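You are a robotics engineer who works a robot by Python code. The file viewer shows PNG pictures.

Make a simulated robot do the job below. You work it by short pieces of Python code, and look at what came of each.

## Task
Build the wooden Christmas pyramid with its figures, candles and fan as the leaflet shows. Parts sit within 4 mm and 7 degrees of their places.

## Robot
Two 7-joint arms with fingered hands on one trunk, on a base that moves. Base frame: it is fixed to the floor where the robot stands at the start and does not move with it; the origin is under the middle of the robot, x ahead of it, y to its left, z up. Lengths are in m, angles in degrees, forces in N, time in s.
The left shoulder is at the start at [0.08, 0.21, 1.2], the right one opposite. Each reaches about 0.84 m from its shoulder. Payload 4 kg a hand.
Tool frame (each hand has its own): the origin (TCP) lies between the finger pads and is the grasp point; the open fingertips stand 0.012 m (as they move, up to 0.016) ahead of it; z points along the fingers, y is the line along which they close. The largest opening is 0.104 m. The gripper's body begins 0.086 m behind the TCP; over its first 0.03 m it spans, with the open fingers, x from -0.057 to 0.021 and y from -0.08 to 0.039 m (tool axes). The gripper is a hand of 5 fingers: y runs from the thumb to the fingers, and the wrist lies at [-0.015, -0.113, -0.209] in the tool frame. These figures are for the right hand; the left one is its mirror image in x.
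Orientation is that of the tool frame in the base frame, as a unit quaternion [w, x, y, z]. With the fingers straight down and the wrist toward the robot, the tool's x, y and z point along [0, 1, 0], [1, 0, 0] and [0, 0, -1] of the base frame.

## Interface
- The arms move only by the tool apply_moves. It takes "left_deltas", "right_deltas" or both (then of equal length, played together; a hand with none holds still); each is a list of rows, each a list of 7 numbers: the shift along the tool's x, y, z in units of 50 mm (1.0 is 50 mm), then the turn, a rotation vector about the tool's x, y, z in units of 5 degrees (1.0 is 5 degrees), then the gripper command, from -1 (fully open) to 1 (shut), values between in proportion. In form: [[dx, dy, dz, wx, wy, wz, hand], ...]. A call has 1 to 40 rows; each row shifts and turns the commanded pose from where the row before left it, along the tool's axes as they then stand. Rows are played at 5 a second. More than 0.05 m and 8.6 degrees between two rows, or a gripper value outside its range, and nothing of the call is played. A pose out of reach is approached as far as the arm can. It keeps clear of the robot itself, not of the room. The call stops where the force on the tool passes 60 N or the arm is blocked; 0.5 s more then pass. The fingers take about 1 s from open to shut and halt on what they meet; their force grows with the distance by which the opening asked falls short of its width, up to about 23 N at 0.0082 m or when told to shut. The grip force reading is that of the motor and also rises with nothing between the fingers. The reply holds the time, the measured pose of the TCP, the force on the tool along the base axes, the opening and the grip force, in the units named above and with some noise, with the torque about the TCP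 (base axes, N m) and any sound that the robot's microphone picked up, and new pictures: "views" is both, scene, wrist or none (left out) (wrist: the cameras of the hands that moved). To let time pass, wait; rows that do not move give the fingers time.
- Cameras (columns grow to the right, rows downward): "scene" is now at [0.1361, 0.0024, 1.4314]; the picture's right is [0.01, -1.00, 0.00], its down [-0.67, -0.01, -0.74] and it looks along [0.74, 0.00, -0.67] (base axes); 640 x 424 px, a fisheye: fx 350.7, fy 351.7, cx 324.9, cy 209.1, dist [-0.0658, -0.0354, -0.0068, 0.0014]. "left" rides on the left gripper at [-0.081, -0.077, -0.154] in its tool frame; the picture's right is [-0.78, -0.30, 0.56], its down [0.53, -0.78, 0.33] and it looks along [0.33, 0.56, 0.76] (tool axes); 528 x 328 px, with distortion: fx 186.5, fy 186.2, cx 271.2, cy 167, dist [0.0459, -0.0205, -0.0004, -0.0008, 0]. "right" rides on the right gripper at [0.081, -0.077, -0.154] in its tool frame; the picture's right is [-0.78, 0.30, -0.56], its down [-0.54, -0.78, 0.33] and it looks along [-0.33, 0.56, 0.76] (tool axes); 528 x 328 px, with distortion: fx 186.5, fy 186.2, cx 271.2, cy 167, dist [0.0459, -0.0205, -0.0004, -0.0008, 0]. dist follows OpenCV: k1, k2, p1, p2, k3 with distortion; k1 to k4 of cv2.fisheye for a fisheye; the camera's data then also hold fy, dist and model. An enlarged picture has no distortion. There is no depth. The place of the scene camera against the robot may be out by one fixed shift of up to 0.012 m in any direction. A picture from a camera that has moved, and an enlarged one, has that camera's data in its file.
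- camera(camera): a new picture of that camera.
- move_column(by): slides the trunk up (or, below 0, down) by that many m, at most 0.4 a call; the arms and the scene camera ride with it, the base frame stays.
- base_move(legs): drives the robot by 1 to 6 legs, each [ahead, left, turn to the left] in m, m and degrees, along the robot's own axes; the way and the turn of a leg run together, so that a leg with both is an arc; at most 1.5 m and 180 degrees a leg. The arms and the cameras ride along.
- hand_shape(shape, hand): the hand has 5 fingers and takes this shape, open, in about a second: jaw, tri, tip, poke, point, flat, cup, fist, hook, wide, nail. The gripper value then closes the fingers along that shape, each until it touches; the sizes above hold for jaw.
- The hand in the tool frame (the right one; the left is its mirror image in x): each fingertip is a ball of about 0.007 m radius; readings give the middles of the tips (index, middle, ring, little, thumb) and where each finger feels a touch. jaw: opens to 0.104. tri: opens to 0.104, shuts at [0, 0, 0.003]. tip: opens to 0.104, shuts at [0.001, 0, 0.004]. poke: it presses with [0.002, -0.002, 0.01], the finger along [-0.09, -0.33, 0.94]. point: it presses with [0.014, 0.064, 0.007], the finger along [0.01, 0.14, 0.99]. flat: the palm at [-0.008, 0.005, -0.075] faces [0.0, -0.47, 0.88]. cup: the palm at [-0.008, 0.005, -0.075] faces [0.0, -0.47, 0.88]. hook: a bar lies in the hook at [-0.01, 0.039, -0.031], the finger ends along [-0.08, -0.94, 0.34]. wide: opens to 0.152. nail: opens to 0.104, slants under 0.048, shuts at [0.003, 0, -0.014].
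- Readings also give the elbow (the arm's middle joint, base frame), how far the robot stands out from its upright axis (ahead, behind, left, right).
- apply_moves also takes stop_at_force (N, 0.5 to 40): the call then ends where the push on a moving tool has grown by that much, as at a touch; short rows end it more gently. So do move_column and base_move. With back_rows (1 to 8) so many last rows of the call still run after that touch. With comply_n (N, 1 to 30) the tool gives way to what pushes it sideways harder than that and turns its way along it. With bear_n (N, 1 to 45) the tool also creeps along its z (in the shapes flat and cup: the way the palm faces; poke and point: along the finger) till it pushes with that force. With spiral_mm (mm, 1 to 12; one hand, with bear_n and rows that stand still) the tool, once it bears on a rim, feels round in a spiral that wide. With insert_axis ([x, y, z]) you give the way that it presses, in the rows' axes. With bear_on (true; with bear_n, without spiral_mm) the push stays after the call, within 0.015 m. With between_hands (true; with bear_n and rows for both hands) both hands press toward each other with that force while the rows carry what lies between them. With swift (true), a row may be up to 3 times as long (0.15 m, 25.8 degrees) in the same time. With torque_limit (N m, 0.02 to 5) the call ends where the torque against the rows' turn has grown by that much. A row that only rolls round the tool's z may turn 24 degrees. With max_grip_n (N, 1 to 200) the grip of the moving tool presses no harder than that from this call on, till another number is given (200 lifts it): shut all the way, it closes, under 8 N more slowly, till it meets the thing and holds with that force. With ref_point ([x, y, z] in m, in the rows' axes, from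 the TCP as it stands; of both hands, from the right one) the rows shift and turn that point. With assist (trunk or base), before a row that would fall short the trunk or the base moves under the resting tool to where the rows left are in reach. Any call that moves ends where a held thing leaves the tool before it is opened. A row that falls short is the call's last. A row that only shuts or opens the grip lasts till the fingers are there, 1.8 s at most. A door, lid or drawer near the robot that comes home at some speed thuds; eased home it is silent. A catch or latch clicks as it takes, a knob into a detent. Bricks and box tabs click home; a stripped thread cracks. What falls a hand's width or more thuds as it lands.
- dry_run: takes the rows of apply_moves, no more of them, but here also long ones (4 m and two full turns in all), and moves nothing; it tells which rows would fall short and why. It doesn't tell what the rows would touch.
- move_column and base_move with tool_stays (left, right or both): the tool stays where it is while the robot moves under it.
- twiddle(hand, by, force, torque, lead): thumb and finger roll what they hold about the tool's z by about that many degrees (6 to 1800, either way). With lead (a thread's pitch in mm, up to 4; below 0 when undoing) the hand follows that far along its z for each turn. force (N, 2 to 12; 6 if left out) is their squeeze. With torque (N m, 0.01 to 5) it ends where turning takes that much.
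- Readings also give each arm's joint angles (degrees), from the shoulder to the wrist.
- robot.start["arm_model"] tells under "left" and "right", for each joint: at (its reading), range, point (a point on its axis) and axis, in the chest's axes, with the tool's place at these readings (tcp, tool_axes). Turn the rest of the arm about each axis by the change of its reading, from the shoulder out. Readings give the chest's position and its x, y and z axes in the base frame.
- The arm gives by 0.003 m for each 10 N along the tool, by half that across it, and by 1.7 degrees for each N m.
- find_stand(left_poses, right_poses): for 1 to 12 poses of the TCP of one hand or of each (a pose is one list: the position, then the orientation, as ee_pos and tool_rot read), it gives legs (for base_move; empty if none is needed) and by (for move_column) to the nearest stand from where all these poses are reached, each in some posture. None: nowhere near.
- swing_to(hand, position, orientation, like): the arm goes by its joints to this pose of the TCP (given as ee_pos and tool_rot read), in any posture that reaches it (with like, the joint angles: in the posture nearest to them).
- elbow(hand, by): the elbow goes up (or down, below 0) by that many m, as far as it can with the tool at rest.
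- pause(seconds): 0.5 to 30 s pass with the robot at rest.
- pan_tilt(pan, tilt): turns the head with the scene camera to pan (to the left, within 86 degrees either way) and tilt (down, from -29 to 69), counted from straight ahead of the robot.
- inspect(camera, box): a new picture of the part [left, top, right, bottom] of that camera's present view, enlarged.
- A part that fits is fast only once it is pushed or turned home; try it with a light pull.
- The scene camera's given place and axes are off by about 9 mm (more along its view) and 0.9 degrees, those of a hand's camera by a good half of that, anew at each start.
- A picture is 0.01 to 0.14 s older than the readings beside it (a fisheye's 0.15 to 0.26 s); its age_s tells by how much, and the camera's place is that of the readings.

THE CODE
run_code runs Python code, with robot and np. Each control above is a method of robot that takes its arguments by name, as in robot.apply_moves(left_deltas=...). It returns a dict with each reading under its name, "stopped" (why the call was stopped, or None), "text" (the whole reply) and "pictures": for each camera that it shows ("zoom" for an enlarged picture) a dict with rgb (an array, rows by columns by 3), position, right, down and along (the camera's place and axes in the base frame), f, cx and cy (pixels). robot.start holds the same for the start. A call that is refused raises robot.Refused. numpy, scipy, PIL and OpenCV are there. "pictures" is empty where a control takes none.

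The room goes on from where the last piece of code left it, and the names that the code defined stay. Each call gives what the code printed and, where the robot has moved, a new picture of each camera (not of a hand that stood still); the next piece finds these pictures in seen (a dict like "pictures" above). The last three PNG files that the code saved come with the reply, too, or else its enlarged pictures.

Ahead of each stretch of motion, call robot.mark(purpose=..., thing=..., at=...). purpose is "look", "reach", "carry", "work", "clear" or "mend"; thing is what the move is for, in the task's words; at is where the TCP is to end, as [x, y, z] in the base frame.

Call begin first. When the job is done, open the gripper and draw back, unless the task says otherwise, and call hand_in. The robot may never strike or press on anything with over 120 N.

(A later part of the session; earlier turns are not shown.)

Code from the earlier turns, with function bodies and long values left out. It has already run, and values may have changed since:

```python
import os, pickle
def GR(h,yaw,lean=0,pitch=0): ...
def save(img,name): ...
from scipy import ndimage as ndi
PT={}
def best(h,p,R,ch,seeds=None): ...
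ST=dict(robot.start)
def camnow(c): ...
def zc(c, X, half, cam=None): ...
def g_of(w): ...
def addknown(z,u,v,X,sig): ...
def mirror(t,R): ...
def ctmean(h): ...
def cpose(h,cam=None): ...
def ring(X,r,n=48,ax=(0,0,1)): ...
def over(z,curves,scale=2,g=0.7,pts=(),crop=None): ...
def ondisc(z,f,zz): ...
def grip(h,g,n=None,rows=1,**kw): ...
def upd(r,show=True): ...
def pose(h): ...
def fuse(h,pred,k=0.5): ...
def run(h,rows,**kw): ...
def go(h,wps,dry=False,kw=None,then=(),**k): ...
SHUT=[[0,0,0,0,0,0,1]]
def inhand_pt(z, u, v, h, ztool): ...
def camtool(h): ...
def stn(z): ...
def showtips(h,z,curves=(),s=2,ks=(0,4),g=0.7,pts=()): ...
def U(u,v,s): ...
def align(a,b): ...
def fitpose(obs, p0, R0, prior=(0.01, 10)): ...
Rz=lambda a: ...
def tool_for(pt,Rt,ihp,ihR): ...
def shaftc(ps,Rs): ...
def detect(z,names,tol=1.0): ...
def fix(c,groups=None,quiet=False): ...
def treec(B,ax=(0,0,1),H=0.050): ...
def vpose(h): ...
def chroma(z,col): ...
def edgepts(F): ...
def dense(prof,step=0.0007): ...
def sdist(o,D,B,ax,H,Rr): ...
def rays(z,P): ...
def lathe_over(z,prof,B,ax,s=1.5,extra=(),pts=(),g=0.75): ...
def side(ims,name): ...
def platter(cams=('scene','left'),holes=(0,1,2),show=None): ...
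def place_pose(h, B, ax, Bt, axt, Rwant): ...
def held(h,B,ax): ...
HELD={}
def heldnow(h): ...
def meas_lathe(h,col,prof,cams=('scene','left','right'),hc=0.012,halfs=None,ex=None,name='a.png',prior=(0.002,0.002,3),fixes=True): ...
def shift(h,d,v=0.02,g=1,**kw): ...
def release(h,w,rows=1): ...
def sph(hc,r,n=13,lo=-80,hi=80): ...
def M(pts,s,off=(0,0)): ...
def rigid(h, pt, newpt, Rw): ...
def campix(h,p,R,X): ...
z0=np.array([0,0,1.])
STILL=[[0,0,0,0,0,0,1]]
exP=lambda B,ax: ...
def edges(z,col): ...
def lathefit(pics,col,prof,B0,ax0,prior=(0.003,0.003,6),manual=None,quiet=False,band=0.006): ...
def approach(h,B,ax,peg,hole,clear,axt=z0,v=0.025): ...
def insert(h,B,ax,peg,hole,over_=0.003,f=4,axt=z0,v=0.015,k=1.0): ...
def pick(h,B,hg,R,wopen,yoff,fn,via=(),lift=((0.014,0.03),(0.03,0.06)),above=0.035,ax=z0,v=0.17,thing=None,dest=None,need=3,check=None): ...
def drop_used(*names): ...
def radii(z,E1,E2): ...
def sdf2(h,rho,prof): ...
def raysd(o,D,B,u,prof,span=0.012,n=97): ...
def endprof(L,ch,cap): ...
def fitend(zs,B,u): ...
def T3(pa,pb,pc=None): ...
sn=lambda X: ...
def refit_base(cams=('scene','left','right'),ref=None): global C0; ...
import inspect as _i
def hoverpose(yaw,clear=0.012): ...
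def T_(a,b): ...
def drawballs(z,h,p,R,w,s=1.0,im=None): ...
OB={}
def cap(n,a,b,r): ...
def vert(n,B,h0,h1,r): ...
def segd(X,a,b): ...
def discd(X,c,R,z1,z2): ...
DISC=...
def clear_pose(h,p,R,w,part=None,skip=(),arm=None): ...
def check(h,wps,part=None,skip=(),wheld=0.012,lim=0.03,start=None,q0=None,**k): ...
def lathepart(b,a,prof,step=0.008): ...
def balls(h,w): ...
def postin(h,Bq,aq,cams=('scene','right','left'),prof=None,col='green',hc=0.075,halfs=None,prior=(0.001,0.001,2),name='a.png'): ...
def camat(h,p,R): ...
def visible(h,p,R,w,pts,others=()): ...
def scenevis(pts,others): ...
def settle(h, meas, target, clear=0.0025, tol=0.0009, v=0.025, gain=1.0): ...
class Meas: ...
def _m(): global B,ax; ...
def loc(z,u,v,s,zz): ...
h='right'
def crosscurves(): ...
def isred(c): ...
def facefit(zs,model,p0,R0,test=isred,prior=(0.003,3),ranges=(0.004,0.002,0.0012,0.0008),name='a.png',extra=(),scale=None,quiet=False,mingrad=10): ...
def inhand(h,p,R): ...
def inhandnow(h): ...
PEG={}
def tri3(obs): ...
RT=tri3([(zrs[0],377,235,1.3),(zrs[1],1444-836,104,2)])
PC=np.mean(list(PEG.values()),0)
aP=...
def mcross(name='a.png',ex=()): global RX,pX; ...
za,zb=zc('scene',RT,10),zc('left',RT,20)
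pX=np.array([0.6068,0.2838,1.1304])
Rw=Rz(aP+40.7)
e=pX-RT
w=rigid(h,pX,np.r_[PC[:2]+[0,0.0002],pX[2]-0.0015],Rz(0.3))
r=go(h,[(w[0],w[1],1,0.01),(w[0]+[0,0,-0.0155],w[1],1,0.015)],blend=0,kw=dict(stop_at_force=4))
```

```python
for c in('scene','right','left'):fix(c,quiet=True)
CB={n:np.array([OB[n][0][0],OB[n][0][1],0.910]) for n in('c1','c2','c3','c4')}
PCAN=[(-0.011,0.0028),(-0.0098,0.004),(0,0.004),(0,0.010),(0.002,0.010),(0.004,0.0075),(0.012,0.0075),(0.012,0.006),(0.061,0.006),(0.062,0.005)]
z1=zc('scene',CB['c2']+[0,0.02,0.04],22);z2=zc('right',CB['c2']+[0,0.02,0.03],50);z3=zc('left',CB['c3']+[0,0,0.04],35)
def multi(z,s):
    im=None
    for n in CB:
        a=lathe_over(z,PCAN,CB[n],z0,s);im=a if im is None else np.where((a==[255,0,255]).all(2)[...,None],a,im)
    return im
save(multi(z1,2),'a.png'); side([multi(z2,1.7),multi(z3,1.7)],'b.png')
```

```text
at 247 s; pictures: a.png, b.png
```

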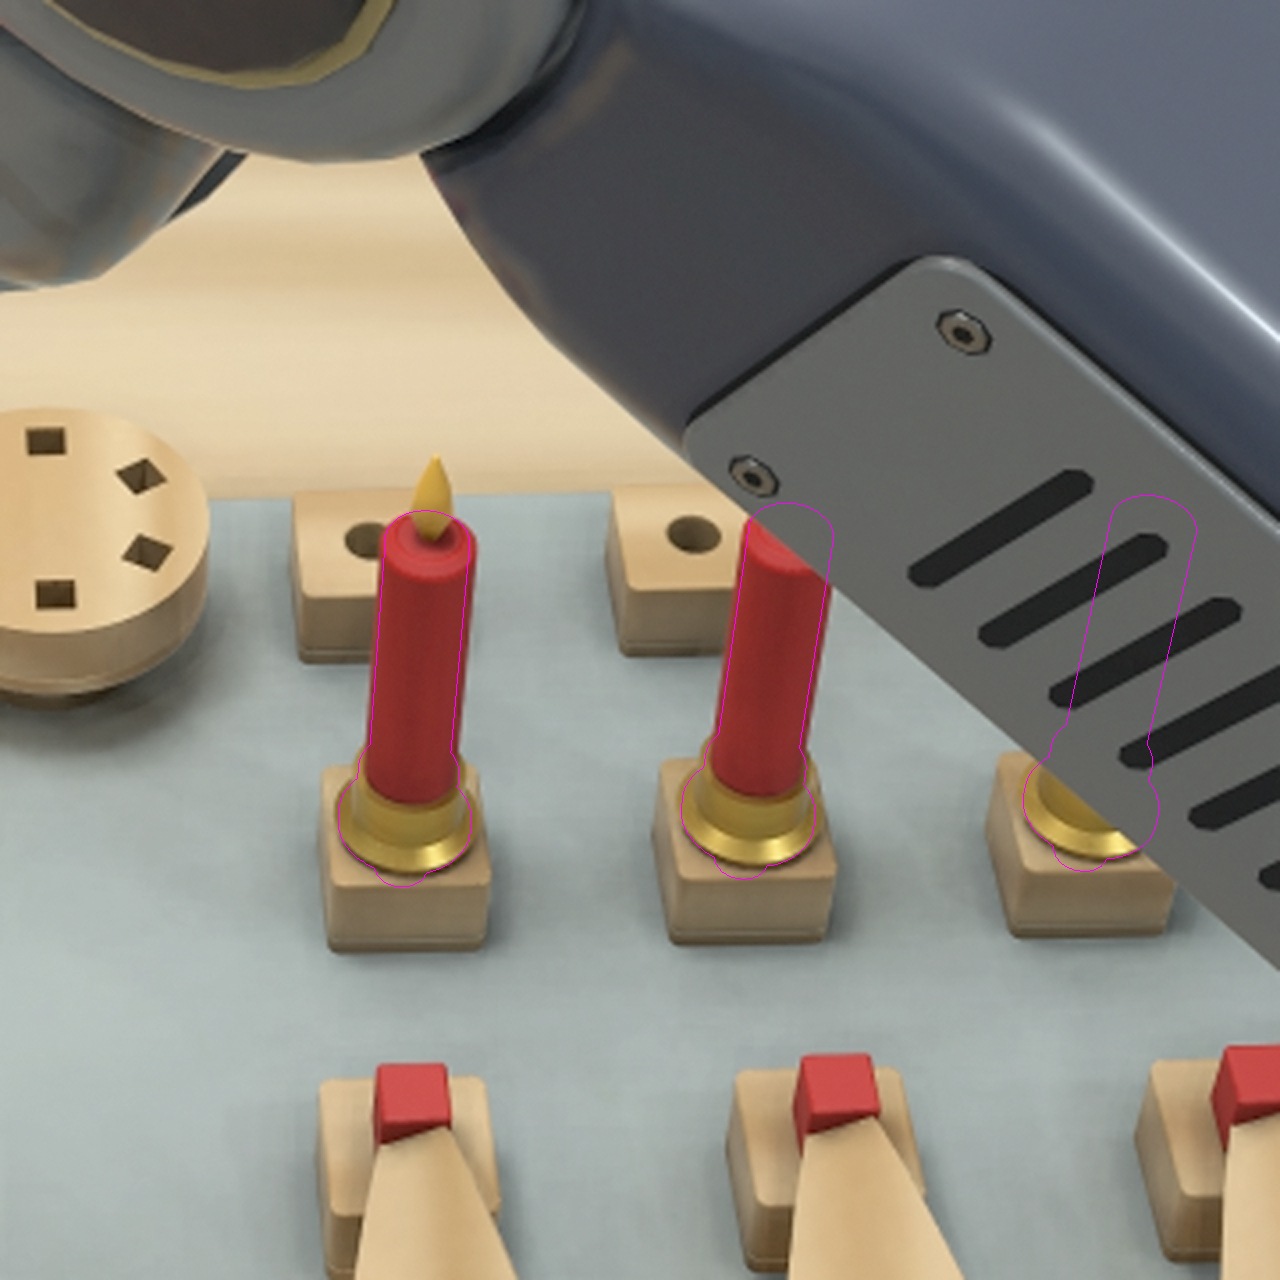

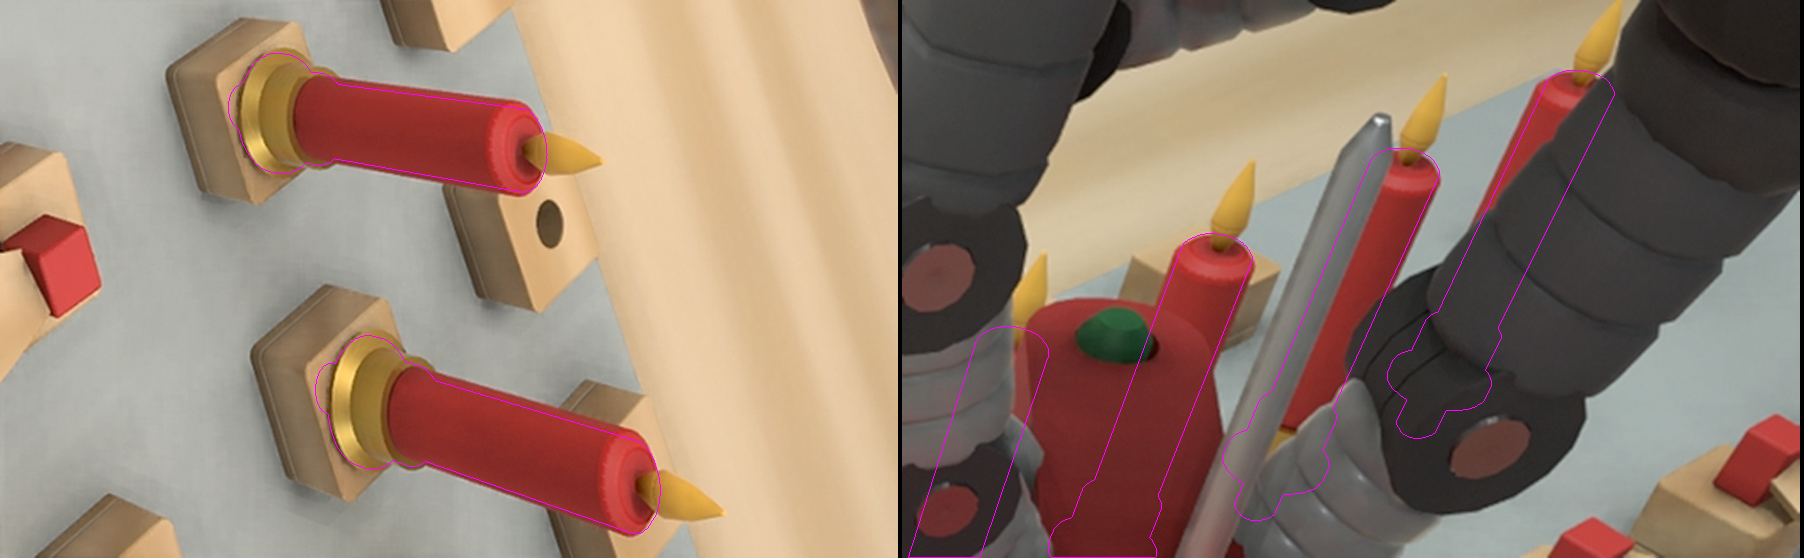

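```python
PCANR=[(0.012,0.0065),(0.0603,0.0065),(0.062,0.005)]
PCAN=[(-0.011,0.0028),(-0.0098,0.004),(0,0.004),(0,0.0105),(0.002,0.0105),(0.004,0.008),(0.012,0.008),(0.012,0.0065),(0.0603,0.0065),(0.062,0.005)]
XT=np.array([0.6060,0.2813,1.0478])
for i,(a,b) in enumerate((('Pbr','Pfl'),('Pbl','Pfr'))):cap('arm%d'%i,np.r_[PT[a][:2],1.044],np.r_[PT[b][:2],1.044],0.0105)
vert('rod',[0.6058,0.2815,0.94],0,0.158,0.003)
DISC['blades']=(np.array([0.645,0.0,0]),0.0,0.88,0.90)
for i in range(6):y=0.14-0.06*i;x=0.6757+0.003*i;cap('bl%d'%i,[x,y,0.912],[x-0.075,y-0.004,0.905],0.017)
def occl(pos,P_,skip=()):
    Xs=np.linspace(pos,P_-0.003*(P_-pos)/np.linalg.norm(P_-pos),150);o=[((segd(Xs,a,b)-r).min(),n) for n,(a,b,r) in OB.items() if n not in skip]+[(discd(Xs,*DISC['platter']).min(),'platter')];d,n=min(o);return f'{n}{d*1e3:.0f}'
ch=np.array(ST['chest position']);cl=camat('left',*pose('left'))[0]
for n in('Cr','Cb','Cl','Cf'):
    print('==',n,'scene',[occl(np.array([0.255,0.184,1.476]),PT[n]+[0,0,z]) for z in(0,0.03,0.06)],'leftcam',[occl(cl,PT[n]+[0,0,z]) for z in(0,0.03,0.06)])
    for hh,yaws in dict(Cr=[('right',(5,25,35))],Cb=[('right',(60,75,90)),('left',(-60,-80))],Cl=[('left',(0,-20,-30))],Cf=[('right',(-55,-70)),('left',(58,75))])[n]:
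        for yaw in yaws:
            R=GR(hh,yaw,14);p=PT[n]+[0,0,0.053];b=best(hh,p,R,ch,[ST[hh+'_joint angles'],[36,70,-60,80,60,-60,20],[-2,85,-104,92,58,-102,134]])
            o=clear_pose(hh,p,R,0.03,arm=b[2] if b else None);o2=clear_pose(hh,p+[0,0,0.025],R,0.03)
            print(hh,yaw,None if b is None else (round(b[0]),b[1].round(0)),{k:round(min(d,o2[k][0])*1e3) for k,(d,j) in o.items() if min(d,o2[k][0])<0.02},'own cam',[occl(camat(hh,p+[0,0,0.02],R)[0],PT[n]+[0,0,z]) for z in(0,0.05)],end='');scenevis({'h':PT[n],'m':PT[n]+[0,0,0.05]},[(hh,p+[0,0,0.02],R,0.012)])
```

```text
== Cr scene ['Pfr24', 'Pfr24', 'arm123'] leftcam ['Pfl-8', 'arm0-7', 'arm01']
right 5 (37, array([ 23.,  54., -77., 100.,  28., -78.,  67.])) {'Pbr': 9, 'Pfr': 20, 'arm0': 15} own cam ['arm1-1', 'arm15']  scene {'h': 15, 'm': -7}
right 25 (48, array([ 27.,  56., -77.,  96.,  45., -67.,  41.])) {'Pbr': 0, 'arm0': 5, 'platter': 19} own cam ['arm116', 'arm117']  scene {'h': 19, 'm': -4}
right 35 (50, array([ 28.,  57., -75.,  93.,  54., -65.,  27.])) {'Pbr': -4, 'fig2': 20, 'arm0': 1, 'platter': 17} own cam ['arm124', 'arm124']  scene {'h': 20, 'm': -2}
== Cb scene ['arm1-5', 'arm1-7', 'arm0-10'] leftcam ['Pbl-3', 'Pbl-3', 'Pbl-3']
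right 60 (50, array([  3.,  69., -67.,  52.,  83., -62., -17.])) {'Pbr': -2, 'arm0': -3} own cam ['arm0-5', 'arm04']  scene {'h': 28, 'm': 3}
right 75 (36, array([ -1.,  79., -86.,  38., 116., -63., -42.])) {'Pbr': 8, 'Pbl': 20, 'arm0': 7} own cam ['arm0-7', 'arm02']  scene {'h': 31, 'm': 6}
right 90 (14, array([-12.,  81., -83.,  16., 120., -78., -64.])) {'Pbr': 17, 'Pbl': 12, 'arm0': 17, 'arm1': 17} own cam ['arm0-4', 'arm03']  scene {'h': 34, 'm': 8}
left -60 (42, array([ 35.,  82., -97.,  64., 120., -57., -39.])) {'Pbl': 2, 'arm1': 1, 'leaflet': 4} own cam ['arm1-6', 'arm13']  scene {'h': 33, 'm': 8}
left -80 (39, array([ 26.,  81., -93.,  48., 125., -75., -61.])) {'Pbr': 14, 'Pbl': 15, 'arm0': 19, 'arm1': 15, 'leaflet': -1} own cam ['arm1-6', 'arm13']  scene {'h': 30, 'm': 7}
== Cl scene ['Pfl4', 'Pfl4', 'arm03'] leftcam ['platter33', 'platter31', 'Pfl45']
left 0 (35, array([ 64.,  47., -80., 112.,  39., -74.,  40.])) {'Pbl': 8, 'arm1': 14} own cam ['arm00', 'arm06']  scene {'h': 22, 'm': -2}
left -20 (43, array([ 64.,  50., -76., 104.,  58., -71.,  14.])) {'Pbl': -1, 'arm1': 4, 'platter': 19} own cam ['arm017', 'arm018']  scene {'h': 25, 'm': 2}
left -30 (43, array([ 62.,  51., -74., 100.,  67., -72.,   1.])) {'Pbl': -4, 'arm1': 1, 'platter': 17} own cam ['arm026', 'arm025']  scene {'h': 27, 'm': 4}
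== Cf scene ['platter33', 'platter31', 'platter45'] leftcam ['Pfl28', 'Pfl28', 'Pfl28']
right -55 (5, array([ -18.,   82.,  -98.,   81.,   57., -110.,  158.])) {'Pfr': -4, 'arm1': 1, 'platter': 17} own cam ['arm024', 'arm024']  scene {'h': 5, 'm': -7}
right -70 (2, array([ -23.,   83.,  -99.,   72.,   65., -113.,  168.])) {'Pfr': 2, 'arm1': 7} own cam ['arm012', 'arm014']  scene {'h': -1, 'm': -15}
left 58 (8, array([  18.,   84., -106.,  114.,   52., -107.,  159.])) {'Pfl': -4, 'fig1': 17, 'figt1': 19, 'arm0': 1, 'platter': 17} own cam ['arm127', 'arm126']  scene {'h': -34, 'm': -37}
left 75 None {'Pfl': 2, 'arm0': 6, 'platter': 20} own cam ['arm113', 'arm114']  scene {'h': -2, 'm': -18}
at 247 s; pictures: none, as the robot has not moved
```

```python
for n,hh,yaws,leans in[('Cf','right',(-55,-65,-75,-87),(14,25,35,50,75)),('Cf','left',(60,70,80,93),(14,25,35,50,75)),('Cb','right',(70,80,90),(14,22,30)),('Cb','left',(-70,-80,-90),(14,22)),('Cr','right',(0,10,20),(14,22,30)),('Cl','left',(5,-5,-15),(14,22,30))]:
    print('==',n,hh)
    for L in leans:
        s=''
        for yaw in yaws:
            R=GR(hh,yaw,L);p=PT[n]+[0,0,0.053];b=best(hh,p,R,ch,[ST[hh+'_joint angles'],[36,70,-60,80,60,-60,20],[-2,85,-104,92,58,-102,134],[22,-14,-43,115,23,-28,52]])
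            o=clear_pose(hh,p,R,0.026,arm=b[2] if b else None);o2=clear_pose(hh,p+[0,0,0.025],R,0.012);d,k=min((min(d,o2[k][0]),k) for k,(d,j) in o.items())
            s+=f"  y{yaw}: m{None if b is None else round(b[0])} {k}{d*1e3:.0f}(b{o[k][1]})"
        print(' L',L,s)
```

```text
== Cf right
 L 14   y-55: m13 Pfr-3(b4)  y-65: m8 Pfr0(b4)  y-75: m2 Pfr5(b2)  y-87: m2 Pfr10(b2)
 L 25   y-55: m15 Pfr-0(b4)  y-65: m7 Pfr3(b2)  y-75: m2 Pfr6(b2)  y-87: m2 Pfr12(b2)
 L 35   y-55: m12 Pfr2(b2)  y-65: m4 Pfr4(b2)  y-75: m2 Pfr8(b2)  y-87: m2 Pfr14(b1)
 L 50   y-55: m13 Pfr3(b2)  y-65: m4 Pfr6(b2)  y-75: m3 Pfr11(b2)  y-87: m2 Pfr16(b1)
 L 75   y-55: m13 Pfr5(b2)  y-65: m3 Pfr10(b2)  y-75: m2 Pfr15(b1)  y-87: m2 Pfr19(b0)
== Cf left
 L 14   y60: m7 Pfl-3(b4)  y70: m17 Pfl-0(b4)  y80: m17 Pfl4(b2)  y93: m11 Pfl10(b2)
 L 25   y60: m26 Pfl-1(b4)  y70: m29 Pfl3(b2)  y80: m16 Pfl6(b2)  y93: m4 Pfl12(b2)
 L 35   y60: m24 Pfl2(b3)  y70: m17 Pfl4(b2)  y80: m5 Pfl8(b2)  y93: m2 Pfl14(b1)
 L 50   y60: m13 Pfl3(b2)  y70: m15 Pfl6(b2)  y80: m21 Pfl10(b2)  y93: m2 Pfl16(b1)
 L 75   y60: m16 Pfl5(b2)  y70: m5 Pfl9(b2)  y80: m3 Pfl14(b1)  y93: m5 Pfl19(b0)
== Cb right
 L 14   y70: m41 Pbr5(b20)  y80: m30 arm011(b21)  y90: m14 Pbl12(b2)
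 L 22   y70: m30 Pbr9(b18)  y80: m12 Pbr14(b18)  y90: mNone Pbl14(b2)
 L 30   y70: m15 Pbr10(b18)  y80: mNone Pbr16(b18)  y90: mNone Pbl15(b1)
== Cb left
 L 14   y-70: m41 leaflet-7(b41)  y-80: m39 leaflet-1(b41)  y-90: m36 leaflet8(b41)
 L 22   y-70: m39 leaflet-17(b41)  y-80: m32 leaflet-6(b41)  y-90: m20 leaflet6(b45)
== Cr right
 L 14   y0: m35 Pbr12(b2)  y10: m40 Pbr7(b2)  y20: m46 Pbr3(b4)
 L 22   y0: m41 Pbr14(b2)  y10: m46 Pbr8(b2)  y20: m50 Pbr4(b2)
 L 30   y0: m43 Pbr15(b1)  y10: m47 Pbr10(b2)  y20: m51 Pbr5(b2)
== Cl left
 L 14   y5: m34 Pbl11(b2)  y-5: m37 Pbl6(b2)  y-15: m41 Pbl2(b4)
 L 22   y5: m35 Pbl13(b2)  y-5: m39 Pbl8(b2)  y-15: m41 Pbl4(b2)
 L 30   y5: m34 Pbl14(b1)  y-5: m36 Pbl9(b2)  y-15: m40 Pbl5(b2)
at 247 s; pictures: none, as the robot has not moved
```

```python
h='right';p0,Rn=pose(h);g=g_of(0.032)
def cgrasp(h,B,R,hg=0.048):return B+[0,0,hg]-R@np.array([0,0.001,0.0035])
n='c4';R=GR(h,20,20);gp=cgrasp(h,CB[n],R)
wp=[(p0+[0.003,-0.003,0.03],None,g,0.08),([0.68,0.19,1.085],GR(h,42,8),g),([0.735,0.015,1.045],GR(h,22,19),g),(gp+[0,0,0.055],R,g,0.12),(gp+[0,0,0.035],R,g,0.08)]
q=check(h,wp+[(gp,R,g,0.05)],g0=g,v=0.2,lim=0.03);r=go(h,wp+[(gp,R,g,0.05)],dry=True,g0=g,v=0.2);assert 'every row' in r['text']
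robot.mark(purpose='clear',thing='cross',at=[float(x) for x in wp[0][0]])
r=release(h,0.032)
robot.mark(purpose='reach',thing='candle',at=[float(x) for x in gp])
r=go(h,wp,v=0.2,then=[[0,0,0,0,0,0,g]])
def canin(h,B,ax,cams,prior=(0.001,0.0005,1),name='a.png',ex=(),own=62):
    for c in set(cams)|{h}:fix(c,quiet=True)
    zs=[]
    for c in cams:
        d=np.linalg.norm(camnow(c)['position']-B) if c!='scene' else 0
        z=zc(c,B+0.03*ax,24 if c=='scene' else int(np.clip(15/d,30,85)))
        if z is not None:zs.append(z)
    B,ax=lathefit(zs,'red',PCANR,B,ax,prior=prior,band=0.005);held(h,B,ax);b_,a_=HELD[h];t=(0.0035-b_[2])/a_[2]
    print('in tool: axis',a_,'lean',np.degrees(np.arcsin(abs(a_[0]))).round(1),'at tip level mm',(b_+a_*t)*1e3,'h',round(t*1e3,1))
    side([lathe_over(z,PCAN,B,ax,0.75 if z['cam']=='scene' else 1.2,ex) for z in zs],name);return B,ax
B,ax=canin(h,CB[n],z0,('scene','right','left'))
```

```text
clear mm (row,ball): {'arm0': (2, 1, 16), 'arm1': (3, 1, 0), 'c4': (9, 15, 16), 'Pbl': (16, 1, 2), 'Pbr': (18, 3, 8), 'rod': (21, 1, 6), 'c3': (27, 15, 0), 'Pfr': (27, 1, 18)} q end [ 32.  52. -37.  63.  57. -75. -11.]
17 rows: every row is in reach
  >> left_mean force: [0.04, -0.11, -0.03]
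  >> right_mean force: [-0.12, 0.04, 0.77]
right est [0.6287 0.2637 1.0444] meas-pred mm [ 0.2 -1.1 -1.2] deg [-0.   0.1 -0.2] F [0.2, 0.2, 0.6] T [-0.03, -0.04, 0.06] w 0.0329 gf 0.1 q [  6  61 -53  88  45 -83  11] t 248.7
right est [ 0.7425 -0.0196  0.9956] meas-pred mm [-1.4 -0.2 -1. ] deg [ 0.1 -0.1  0.3] F [0.3, 0.6, 0.6] T [0.02, -0.02, 0.02] w 0.0329 gf 0.0 q [ 33  54 -35  67  57 -80  -8] t 252.7
lathe B [ 0.7433 -0.0172  0.9094] tilt deg [ 1.5 -0.8] sd [0.1  0.08 0.11] [0.28 0.24] inl [(0.42, 0.42), (0.44, 0.25), (0.46, 0.41)]
in tool: axis [ 0.3225  0.0236 -0.9463] lean 18.8 at tip level mm [-1.4708  3.0107  3.5   ] h 82.2
at 253 s; pictures: scene, right, a.png
```

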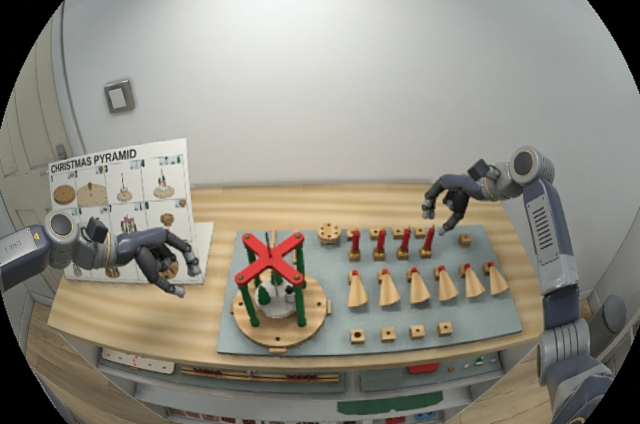

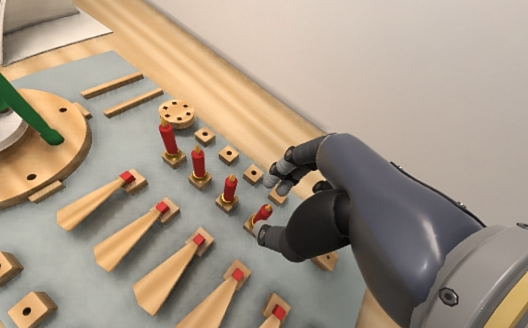

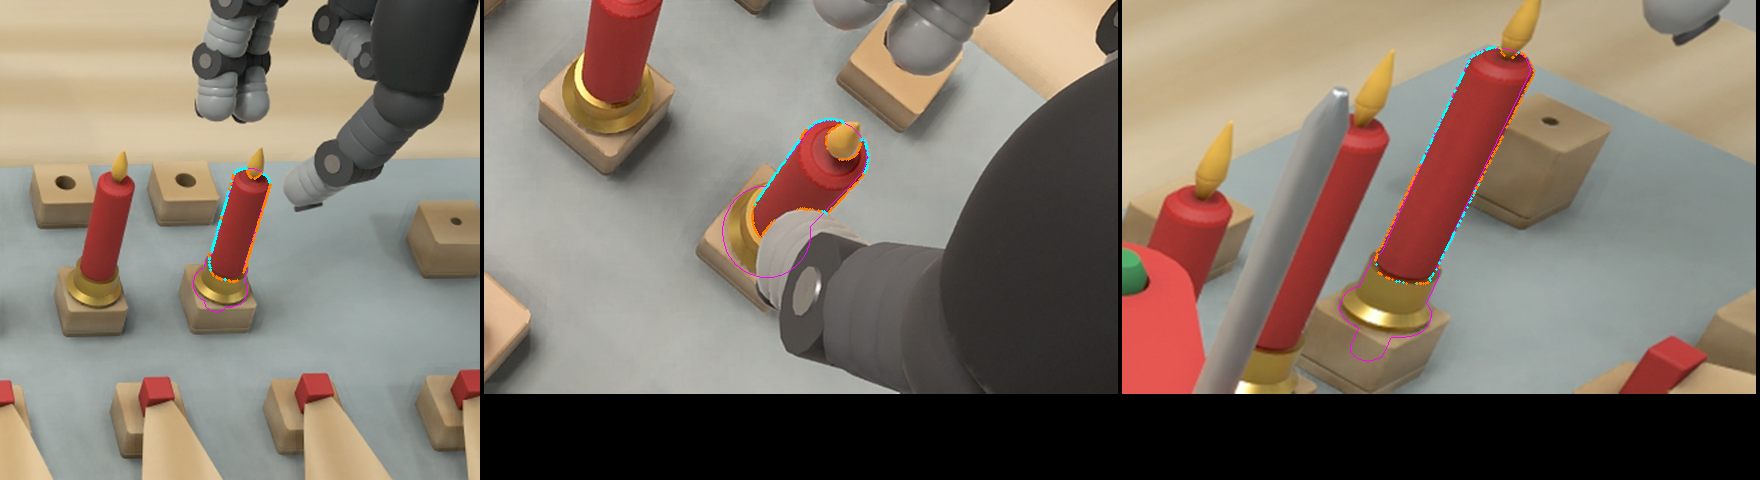

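```python
n='c4';zs=[zc('scene',CB[n]+[0,0,0.03],24),zc('right',CB[n]+[0,0,0.03],70),zc('left',CB[n]+[0,0,0.03],30)]
zs3=[zc('scene',CB['c3']+[0,0,0.03],24),zc('right',CB['c3']+[0,0,0.03],70)]
for rr,h0,h1 in[(0.007,0.012,0.062),(0.007,0.011,0.062),(0.007,0.010,0.061),(0.0068,0.011,0.062),(0.007,0.011,0.061)]:
    pr=[(h0,rr),(h1-0.0018,rr),(h1,rr-0.0016)];print(rr,h0,h1);lathefit(zs,'red',pr,CB[n],z0,prior=(0.002,0.0005,1),band=0.005);lathefit(zs3,'red',pr,CB['c3'],z0,prior=(0.002,0.0005,1),band=0.005)
```

```text
0.007 0.012 0.062
lathe B [ 0.7442 -0.0178  0.9093] tilt deg [ 0.3 -0.1] sd [0.08 0.07 0.1 ] [0.24 0.21] inl [(0.82, -0.01), (0.65, -0.11), (0.94, -0.07)]
lathe B [0.7422 0.034  0.9094] tilt deg [-0.1 -0. ] sd [0.11 0.06 0.2 ] [0.26 0.2 ] inl [(0.9, -0.06), (0.83, -0.07)]
0.007 0.011 0.062
lathe B [ 0.7446 -0.0181  0.9094] tilt deg [-0.1  0.1] sd [0.08 0.06 0.11] [0.23 0.2 ] inl [(0.9, -0.04), (0.68, -0.09), (0.89, -0.08)]
lathe B [0.7425 0.0339 0.9097] tilt deg [-0.5 -0. ] sd [0.11 0.06 0.22] [0.26 0.21] inl [(0.89, -0.1), (0.82, -0.09)]
0.007 0.01 0.061
lathe B [ 0.7446 -0.0181  0.9104] tilt deg [-0.1  0.1] sd [0.08 0.06 0.11] [0.23 0.2 ] inl [(0.89, -0.02), (0.68, -0.08), (0.89, -0.07)]
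lathe B [0.7425 0.034  0.9104] tilt deg [-0.4 -0. ] sd [0.11 0.06 0.21] [0.27 0.21] inl [(0.82, -0.07), (0.82, -0.07)]
0.0068 0.011 0.062
lathe B [ 0.7443 -0.0178  0.9096] tilt deg [ 0.2 -0.1] sd [0.08 0.06 0.12] [0.23 0.2 ] inl [(0.88, 0.12), (0.68, 0.04), (0.89, 0.11)]
lathe B [0.7422 0.034  0.9098] tilt deg [-0.1 -0. ] sd [0.11 0.06 0.2 ] [0.26 0.2 ] inl [(0.91, 0.11), (0.82, 0.09)]
0.007 0.011 0.061
lathe B [ 0.7443 -0.0179  0.9102] tilt deg [ 0.3 -0.1] sd [0.08 0.07 0.1 ] [0.24 0.2 ] inl [(0.84, -0.0), (0.66, -0.1), (0.93, -0.06)]
lathe B [0.7422 0.0339 0.9102] tilt deg [-0.1  0. ] sd [0.11 0.06 0.19] [0.26 0.2 ] inl [(0.92, -0.06), (0.82, -0.06)]
at 253 s; pictures: 2709_zoom.png, 2711_zoom.png, 2713_zoom.png
```

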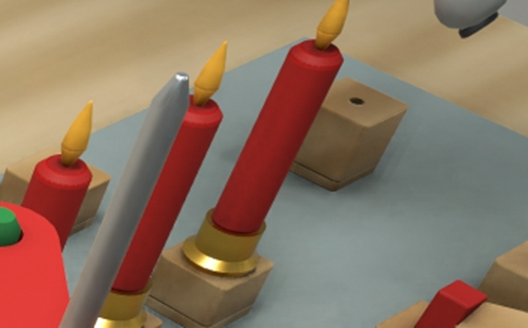

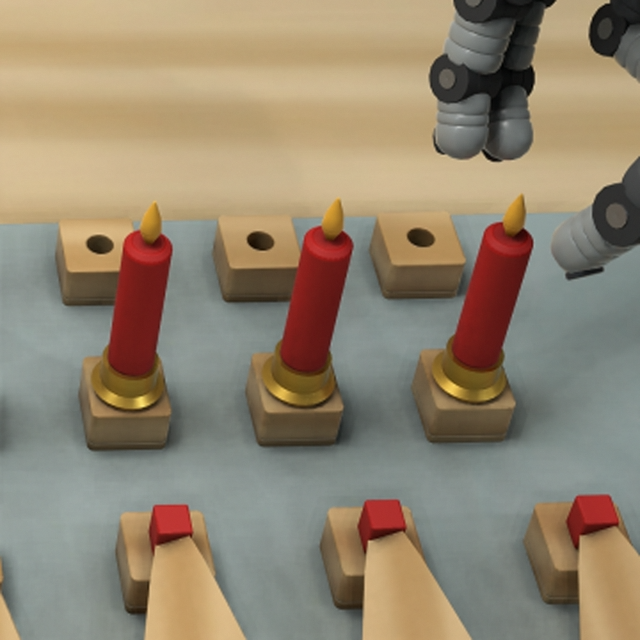

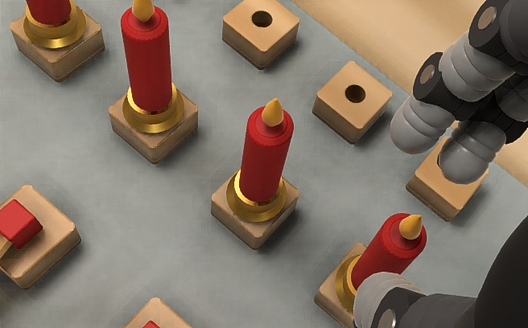

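```python
PCANR=[(0.011,0.0069),(0.0594,0.0069),(0.0612,0.0053)]
PCAN=[(-0.011,0.0028),(-0.0098,0.004),(0,0.004),(0,0.011),(0.0015,0.011),(0.004,0.0085),(0.011,0.0085)]+PCANR
CB['c4']=np.array([0.7444,-0.018,0.910]);CB['c3']=np.array([0.7422,0.0339,0.910])
def cdown(h,B,cams,g,fn=12,hg=0.047):
    pv,Rv=vpose(h);p0,Rn=pose(h);d=cgrasp(h,B,Rv,hg)-pv
    r=go(h,[(p0+[d[0],d[1],d[2]*0.5],None,g,0.06),(p0+d,None,g,0.05)],blend=0.005,then=[[0,0,0,0,0,0,g]])
    B,ax=canin(h,B,z0,cams,prior=(0.0007,0.0003,0.3));b_,a_=HELD[h];t=(0.0035-b_[2])/a_[2];e=b_+a_*t
    if abs(e[0])<0.0018 and abs(e[1]-0.001)<0.002:
        r=run(h,SHUT,max_grip_n=fn);return canin(h,B,ax,cams,prior=(0.001,0.001,3))
    print('NOT CLOSED');return B,ax
B,ax=cdown(h,CB[n],('scene','right','left'),g)
```

```text
right est [ 0.7442 -0.02    0.9598] meas-pred mm [ 1.1 -0.3 -1.7] deg [0.1 0.1 0.1] F [0.6, 0.0, 0.1] T [-0.02, 0.0, 0.0] w 0.0329 gf 0.1 q [ 33  52 -37  64  57 -76 -11] t 254.0
lathe B [ 0.7444 -0.0178  0.9102] tilt deg [ 0.1 -0.1] sd [0.07 0.06 0.09] [0.18 0.16] inl [(0.83, 0.12), (0.84, -0.05), (0.94, 0.05)]
in tool: axis [ 0.3429  0.0044 -0.9394] lean 20.1 at tip level mm [ 1.2848 -0.0903  3.5   ] h 46.0
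  >> left_mean force: [-0.01, -0.02, 0.03]
  >> right_mean force: [0.11, 0.05, 0.2]
right est [ 0.7441 -0.0197  0.9596] meas-pred mm [-0.1  0.8 -0.6] deg [ 0.1 -0.1  0. ] F [0.0, 0.3, 0.4] T [0.02, 0.01, 0.01] w 0.0077 gf 12.0 q [ 33  51 -37  64  57 -76 -11] t 255.9
  touch [[0.0051, 0.0059, 0.0042], [-0.0065, 0.0073, 0.0073], None, None, [-0.0015, -0.0053, 0.0026]] tips [[0.008, 0.0093, 0.0046], [-0.0083, 0.0111, 0.0043], [0.0003, -0.011, 0.0017]]
lathe B [ 0.7438 -0.0173  0.9103] tilt deg [ 1.3 -1. ] sd [0.09 0.08 0.11] [0.29 0.24] inl [(0.48, 0.2), (0.52, -0.16), (0.68, 0.0)]
in tool: axis [ 0.3203  0.0218 -0.9471] lean 18.7 at tip level mm [0.2992 0.887  3.5   ] h 45.8
at 256 s; pictures: scene, right, a.png
```

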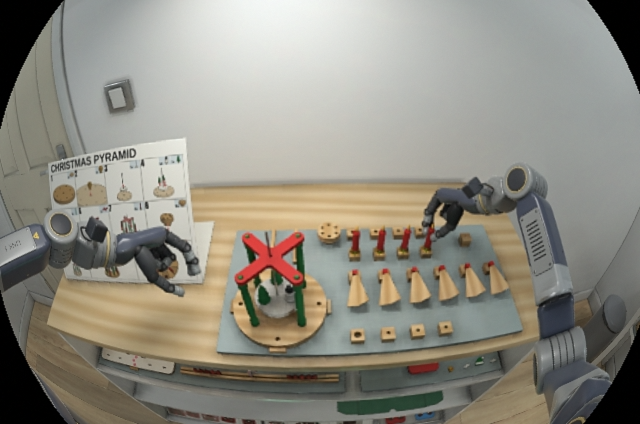

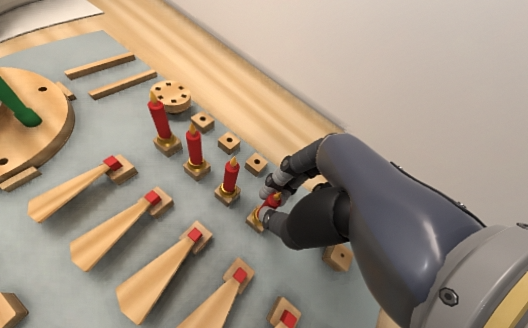

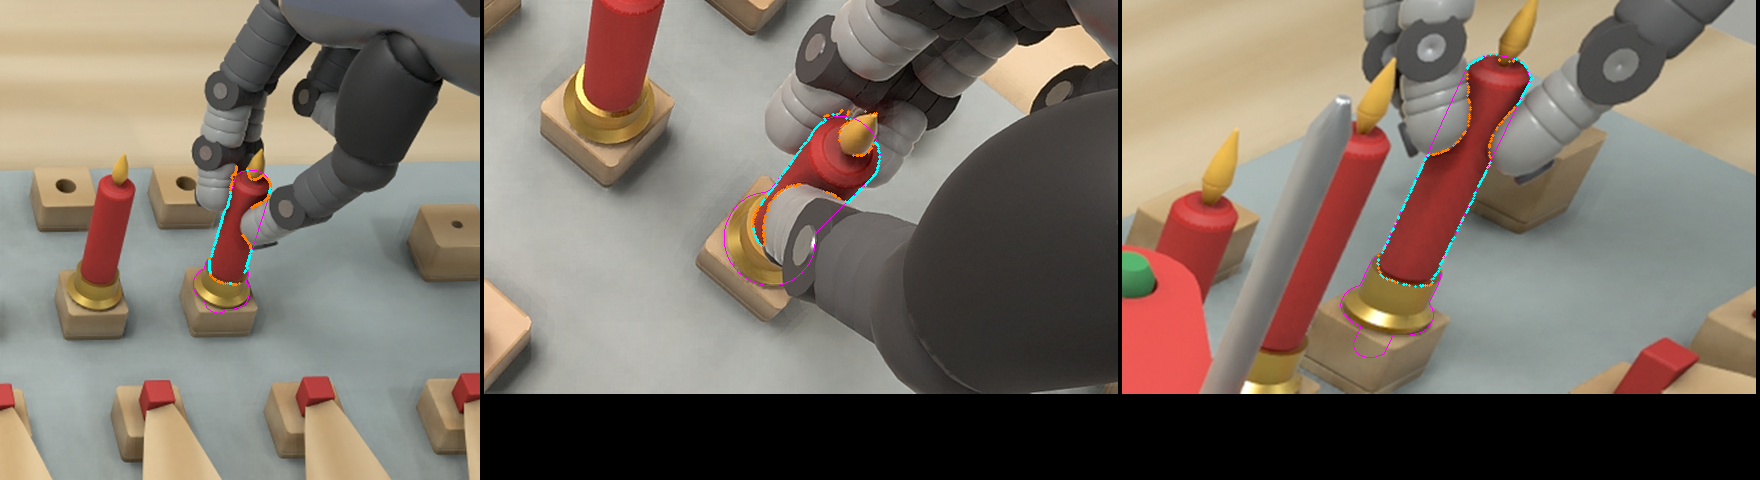

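```python
hole=PT['Cr'];OB.pop('c4')
robot.mark(purpose='carry',thing='candle',at=[float(x) for x in hole+[0,0,0.05]])
p0,Rn=pose(h);r=go(h,[(p0+[0,0,0.017],None,1,0.03)],blend=0,then=STILL)
B,ax=canin(h,*heldnow(h),('scene','right','left'),prior=(0.002,0.002,6))
```

```text
right est [ 0.7447 -0.0196  0.9769] meas-pred mm [1.3 0.3 0.7] deg [0.  0.  0.1] F [-0.1, -0.3, 0.0] T [0.01, -0.01, -0.03] w 0.0076 gf 11.7 q [ 33  53 -36  65  58 -78 -10] t 257.1
  touch [[0.0045, 0.0068, 0.0031], [-0.0068, 0.0068, 0.006], None, None, [-0.0006, -0.0032, 0.0016]] tips [[0.008, 0.0093, 0.0046], [-0.0102, 0.0108, 0.0028], [0.0003, -0.011, 0.0017]]
lathe B [ 0.7428 -0.0177  0.9281] tilt deg [ 3.8 -1. ] sd [0.09 0.07 0.09] [0.3  0.22] inl [(0.46, 0.08), (0.61, -0.08), (0.74, 0.04)]
in tool: axis [ 0.3075  0.0576 -0.9498] lean 17.9 at tip level mm [0.1158 0.494  3.5   ] h 45.5
at 257 s; pictures: scene, right, a.png
```

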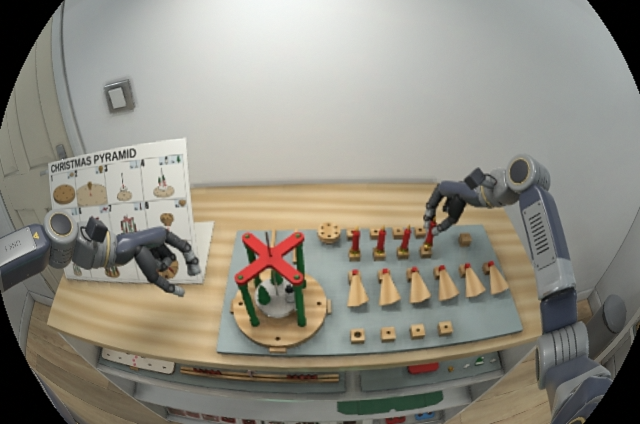

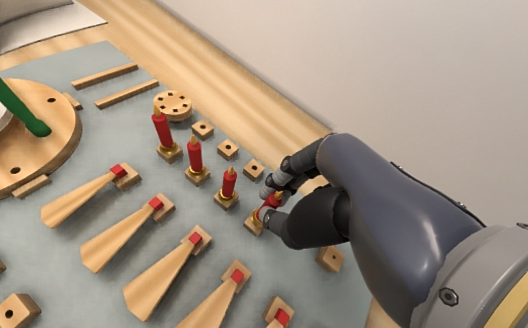

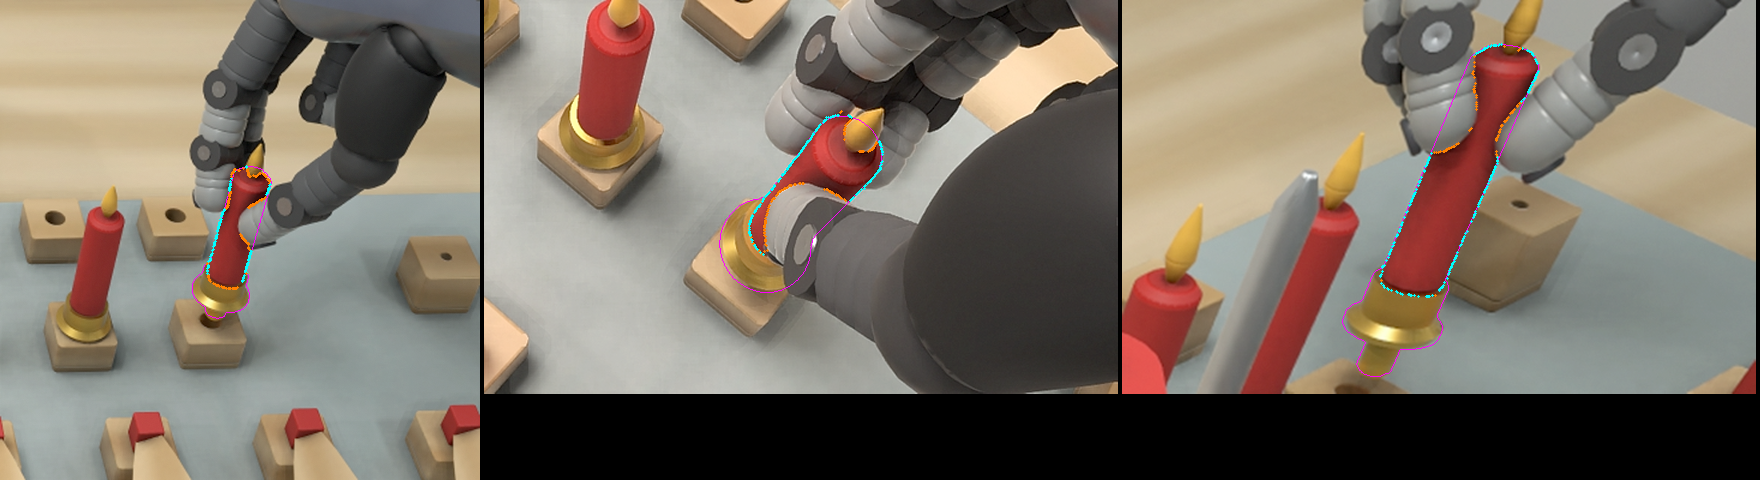

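```python
def chover(h,hole,Rwant,clear=0.010):
    b_,a_=HELD[h];R2=align(Rwant@a_,z0)@Rwant;return hole+[0,0,0.011+clear]-R2@b_,R2
PCF=PCAN+[(0.064,0.003),(0.078,0.002)]
hp,R2=chover(h,hole,GR(h,4,20));p0,Rn=pose(h)
wp=[(p0+[-0.008,0,0.028],None,1,0.12),([0.675,0.02,1.015],GR(h,14,20),1),(hp+[0.004,-0.035,0.028],R2,1),(hp+[0,-0.003,0.012],R2,1,0.1),(hp,R2,1,0.05)]
check(h,wp,part=lathepart(*HELD[h],PCF,0.006),v=0.18,lim=0.025);r=go(h,wp,dry=True,v=0.18);assert 'every row' in r['text']
r=go(h,wp,v=0.18,then=STILL)
B,ax=canin(h,*heldnow(h),('scene','right'),prior=(0.002,0.002,5),ex=[ring(hole,0.00425)]);print('tip-hole',(B-0.011*ax-hole)*1e3)
```

```text
clear mm (row,ball): {'base': (9, 12, 44), 'Pbr': (14, 12, 2), 'platter': (21, 12, 46), 'Pfr': (23, 12, 18), 'bl2': (23, 4, 44), 'arm0': (23, 11, 5), 'bl0': (24, 8, 44), 'mat': (25, 12, 44)} q end [ 15.  35. -54. 104.  14. -82.  50.]
12 rows: every row is in reach
right est [0.6101 0.2081 0.9803] meas-pred mm [1.5 1.8 0.5] deg [-0.1  0.3 -0. ] F [-0.2, 0.6, 0.0] T [0.03, -0.03, -0.01] w 0.0076 gf 11.8 q [ 14  35 -54 105  14 -83  50] t 260.4
  touch [[0.0044, 0.0058, 0.0028], [-0.0073, 0.0072, 0.0061], None, None, [-0.0016, -0.0045, 0.0018]] tips [[0.008, 0.0093, 0.0046], [-0.0102, 0.0108, 0.0028], [-0.0007, -0.0099, 0.0024]]
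lathe B [0.6087 0.2091 0.9338] tilt deg [ 1.9 -0.8] sd [0.41 0.08 0.66] [0.48 0.25] inl [(0.46, 0.03), (0.51, -0.07)]
in tool: axis [ 0.2883  0.0849 -0.9538] lean 16.8 at tip level mm [ 0.5568 -1.2711  3.5   ] h 43.2
tip-hole [-1.2628  1.1759 12.5723]
at 260 s; pictures: scene, right, a.png
```

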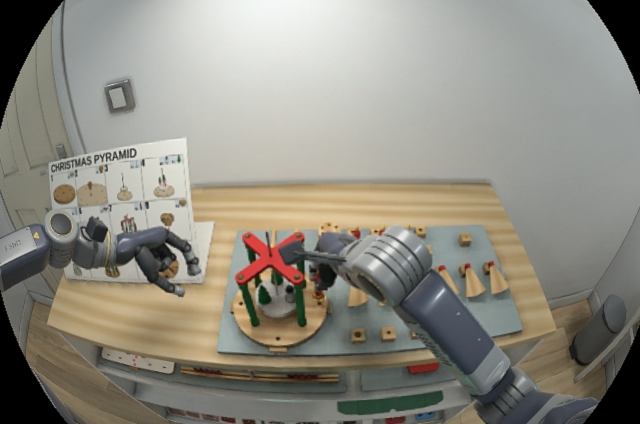

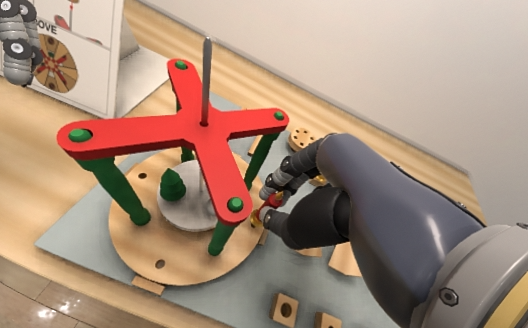

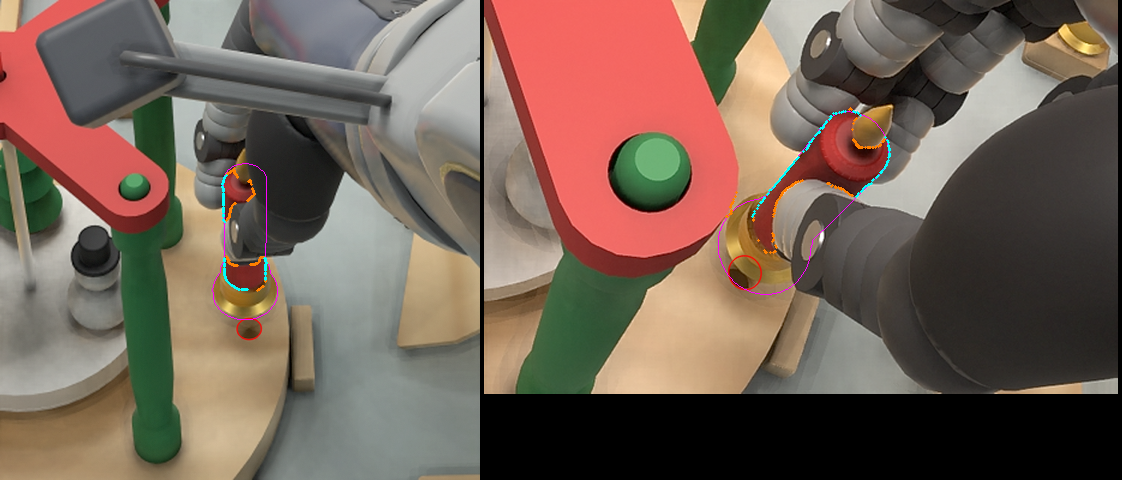

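```python
_chroma=chroma
def chroma(z,col):
    if col!='candle':return _chroma(z,col)
    im=ndi.gaussian_filter(z['rgb'].astype(float),(0.7,0.7,0));R,G,B=im[...,0],im[...,1],im[...,2]
    return ((R-B)/(R+12)-dict(scene=0.56,right=0.57,left=0.56)[z['cam']])*0.6
PCA=[(-0.011,0.0028),(-0.0098,0.0039),(0,0.0039),(0,0.011),(0.0012,0.011),(0.004,0.0085),(0.011,0.0085)]+PCANR+[(0.0612,0.0015),(0.0665,0.003),(0.070,0.0024),(0.0755,0.0003)]
a_=np.array([0.3075,0.0576,-0.9498]);HELD[h]=(np.array([0.000116,0.000494,0.0035])-0.0455*a_,a_);B0_,a0_=heldnow(h);print('predicted tip-hole',(B0_-0.011*a0_-hole)*1e3)
zs=[zc('scene',B0_+0.02*a0_,24),zc('right',B0_+0.02*a0_,60),zc('left',B0_+0.02*a0_,40)]
B,ax=lathefit(zs,'candle',PCA,B0_,a0_,prior=(0.001,0.0004,4),band=0.003);print('tip-hole',(B-0.011*ax-hole)*1e3)
side([lathe_over(z,PCA,B,ax,0.9 if z['cam']=='scene' else 1.2,[ring(hole,0.00425)]) for z in zs],'a.png')
```

```text
predicted tip-hole [ 2.0763 -0.0798 10.1589]
lathe B [0.611  0.2093 0.9314] tilt deg [ 1.6 -1.6] sd [0.15 0.08 0.24] [0.23 0.16] inl [(0.54, -0.15), (0.56, -0.17), (0.1, -0.25)]
tip-hole [ 1.0574  1.5062 10.2312]
at 260 s; pictures: a.png
```

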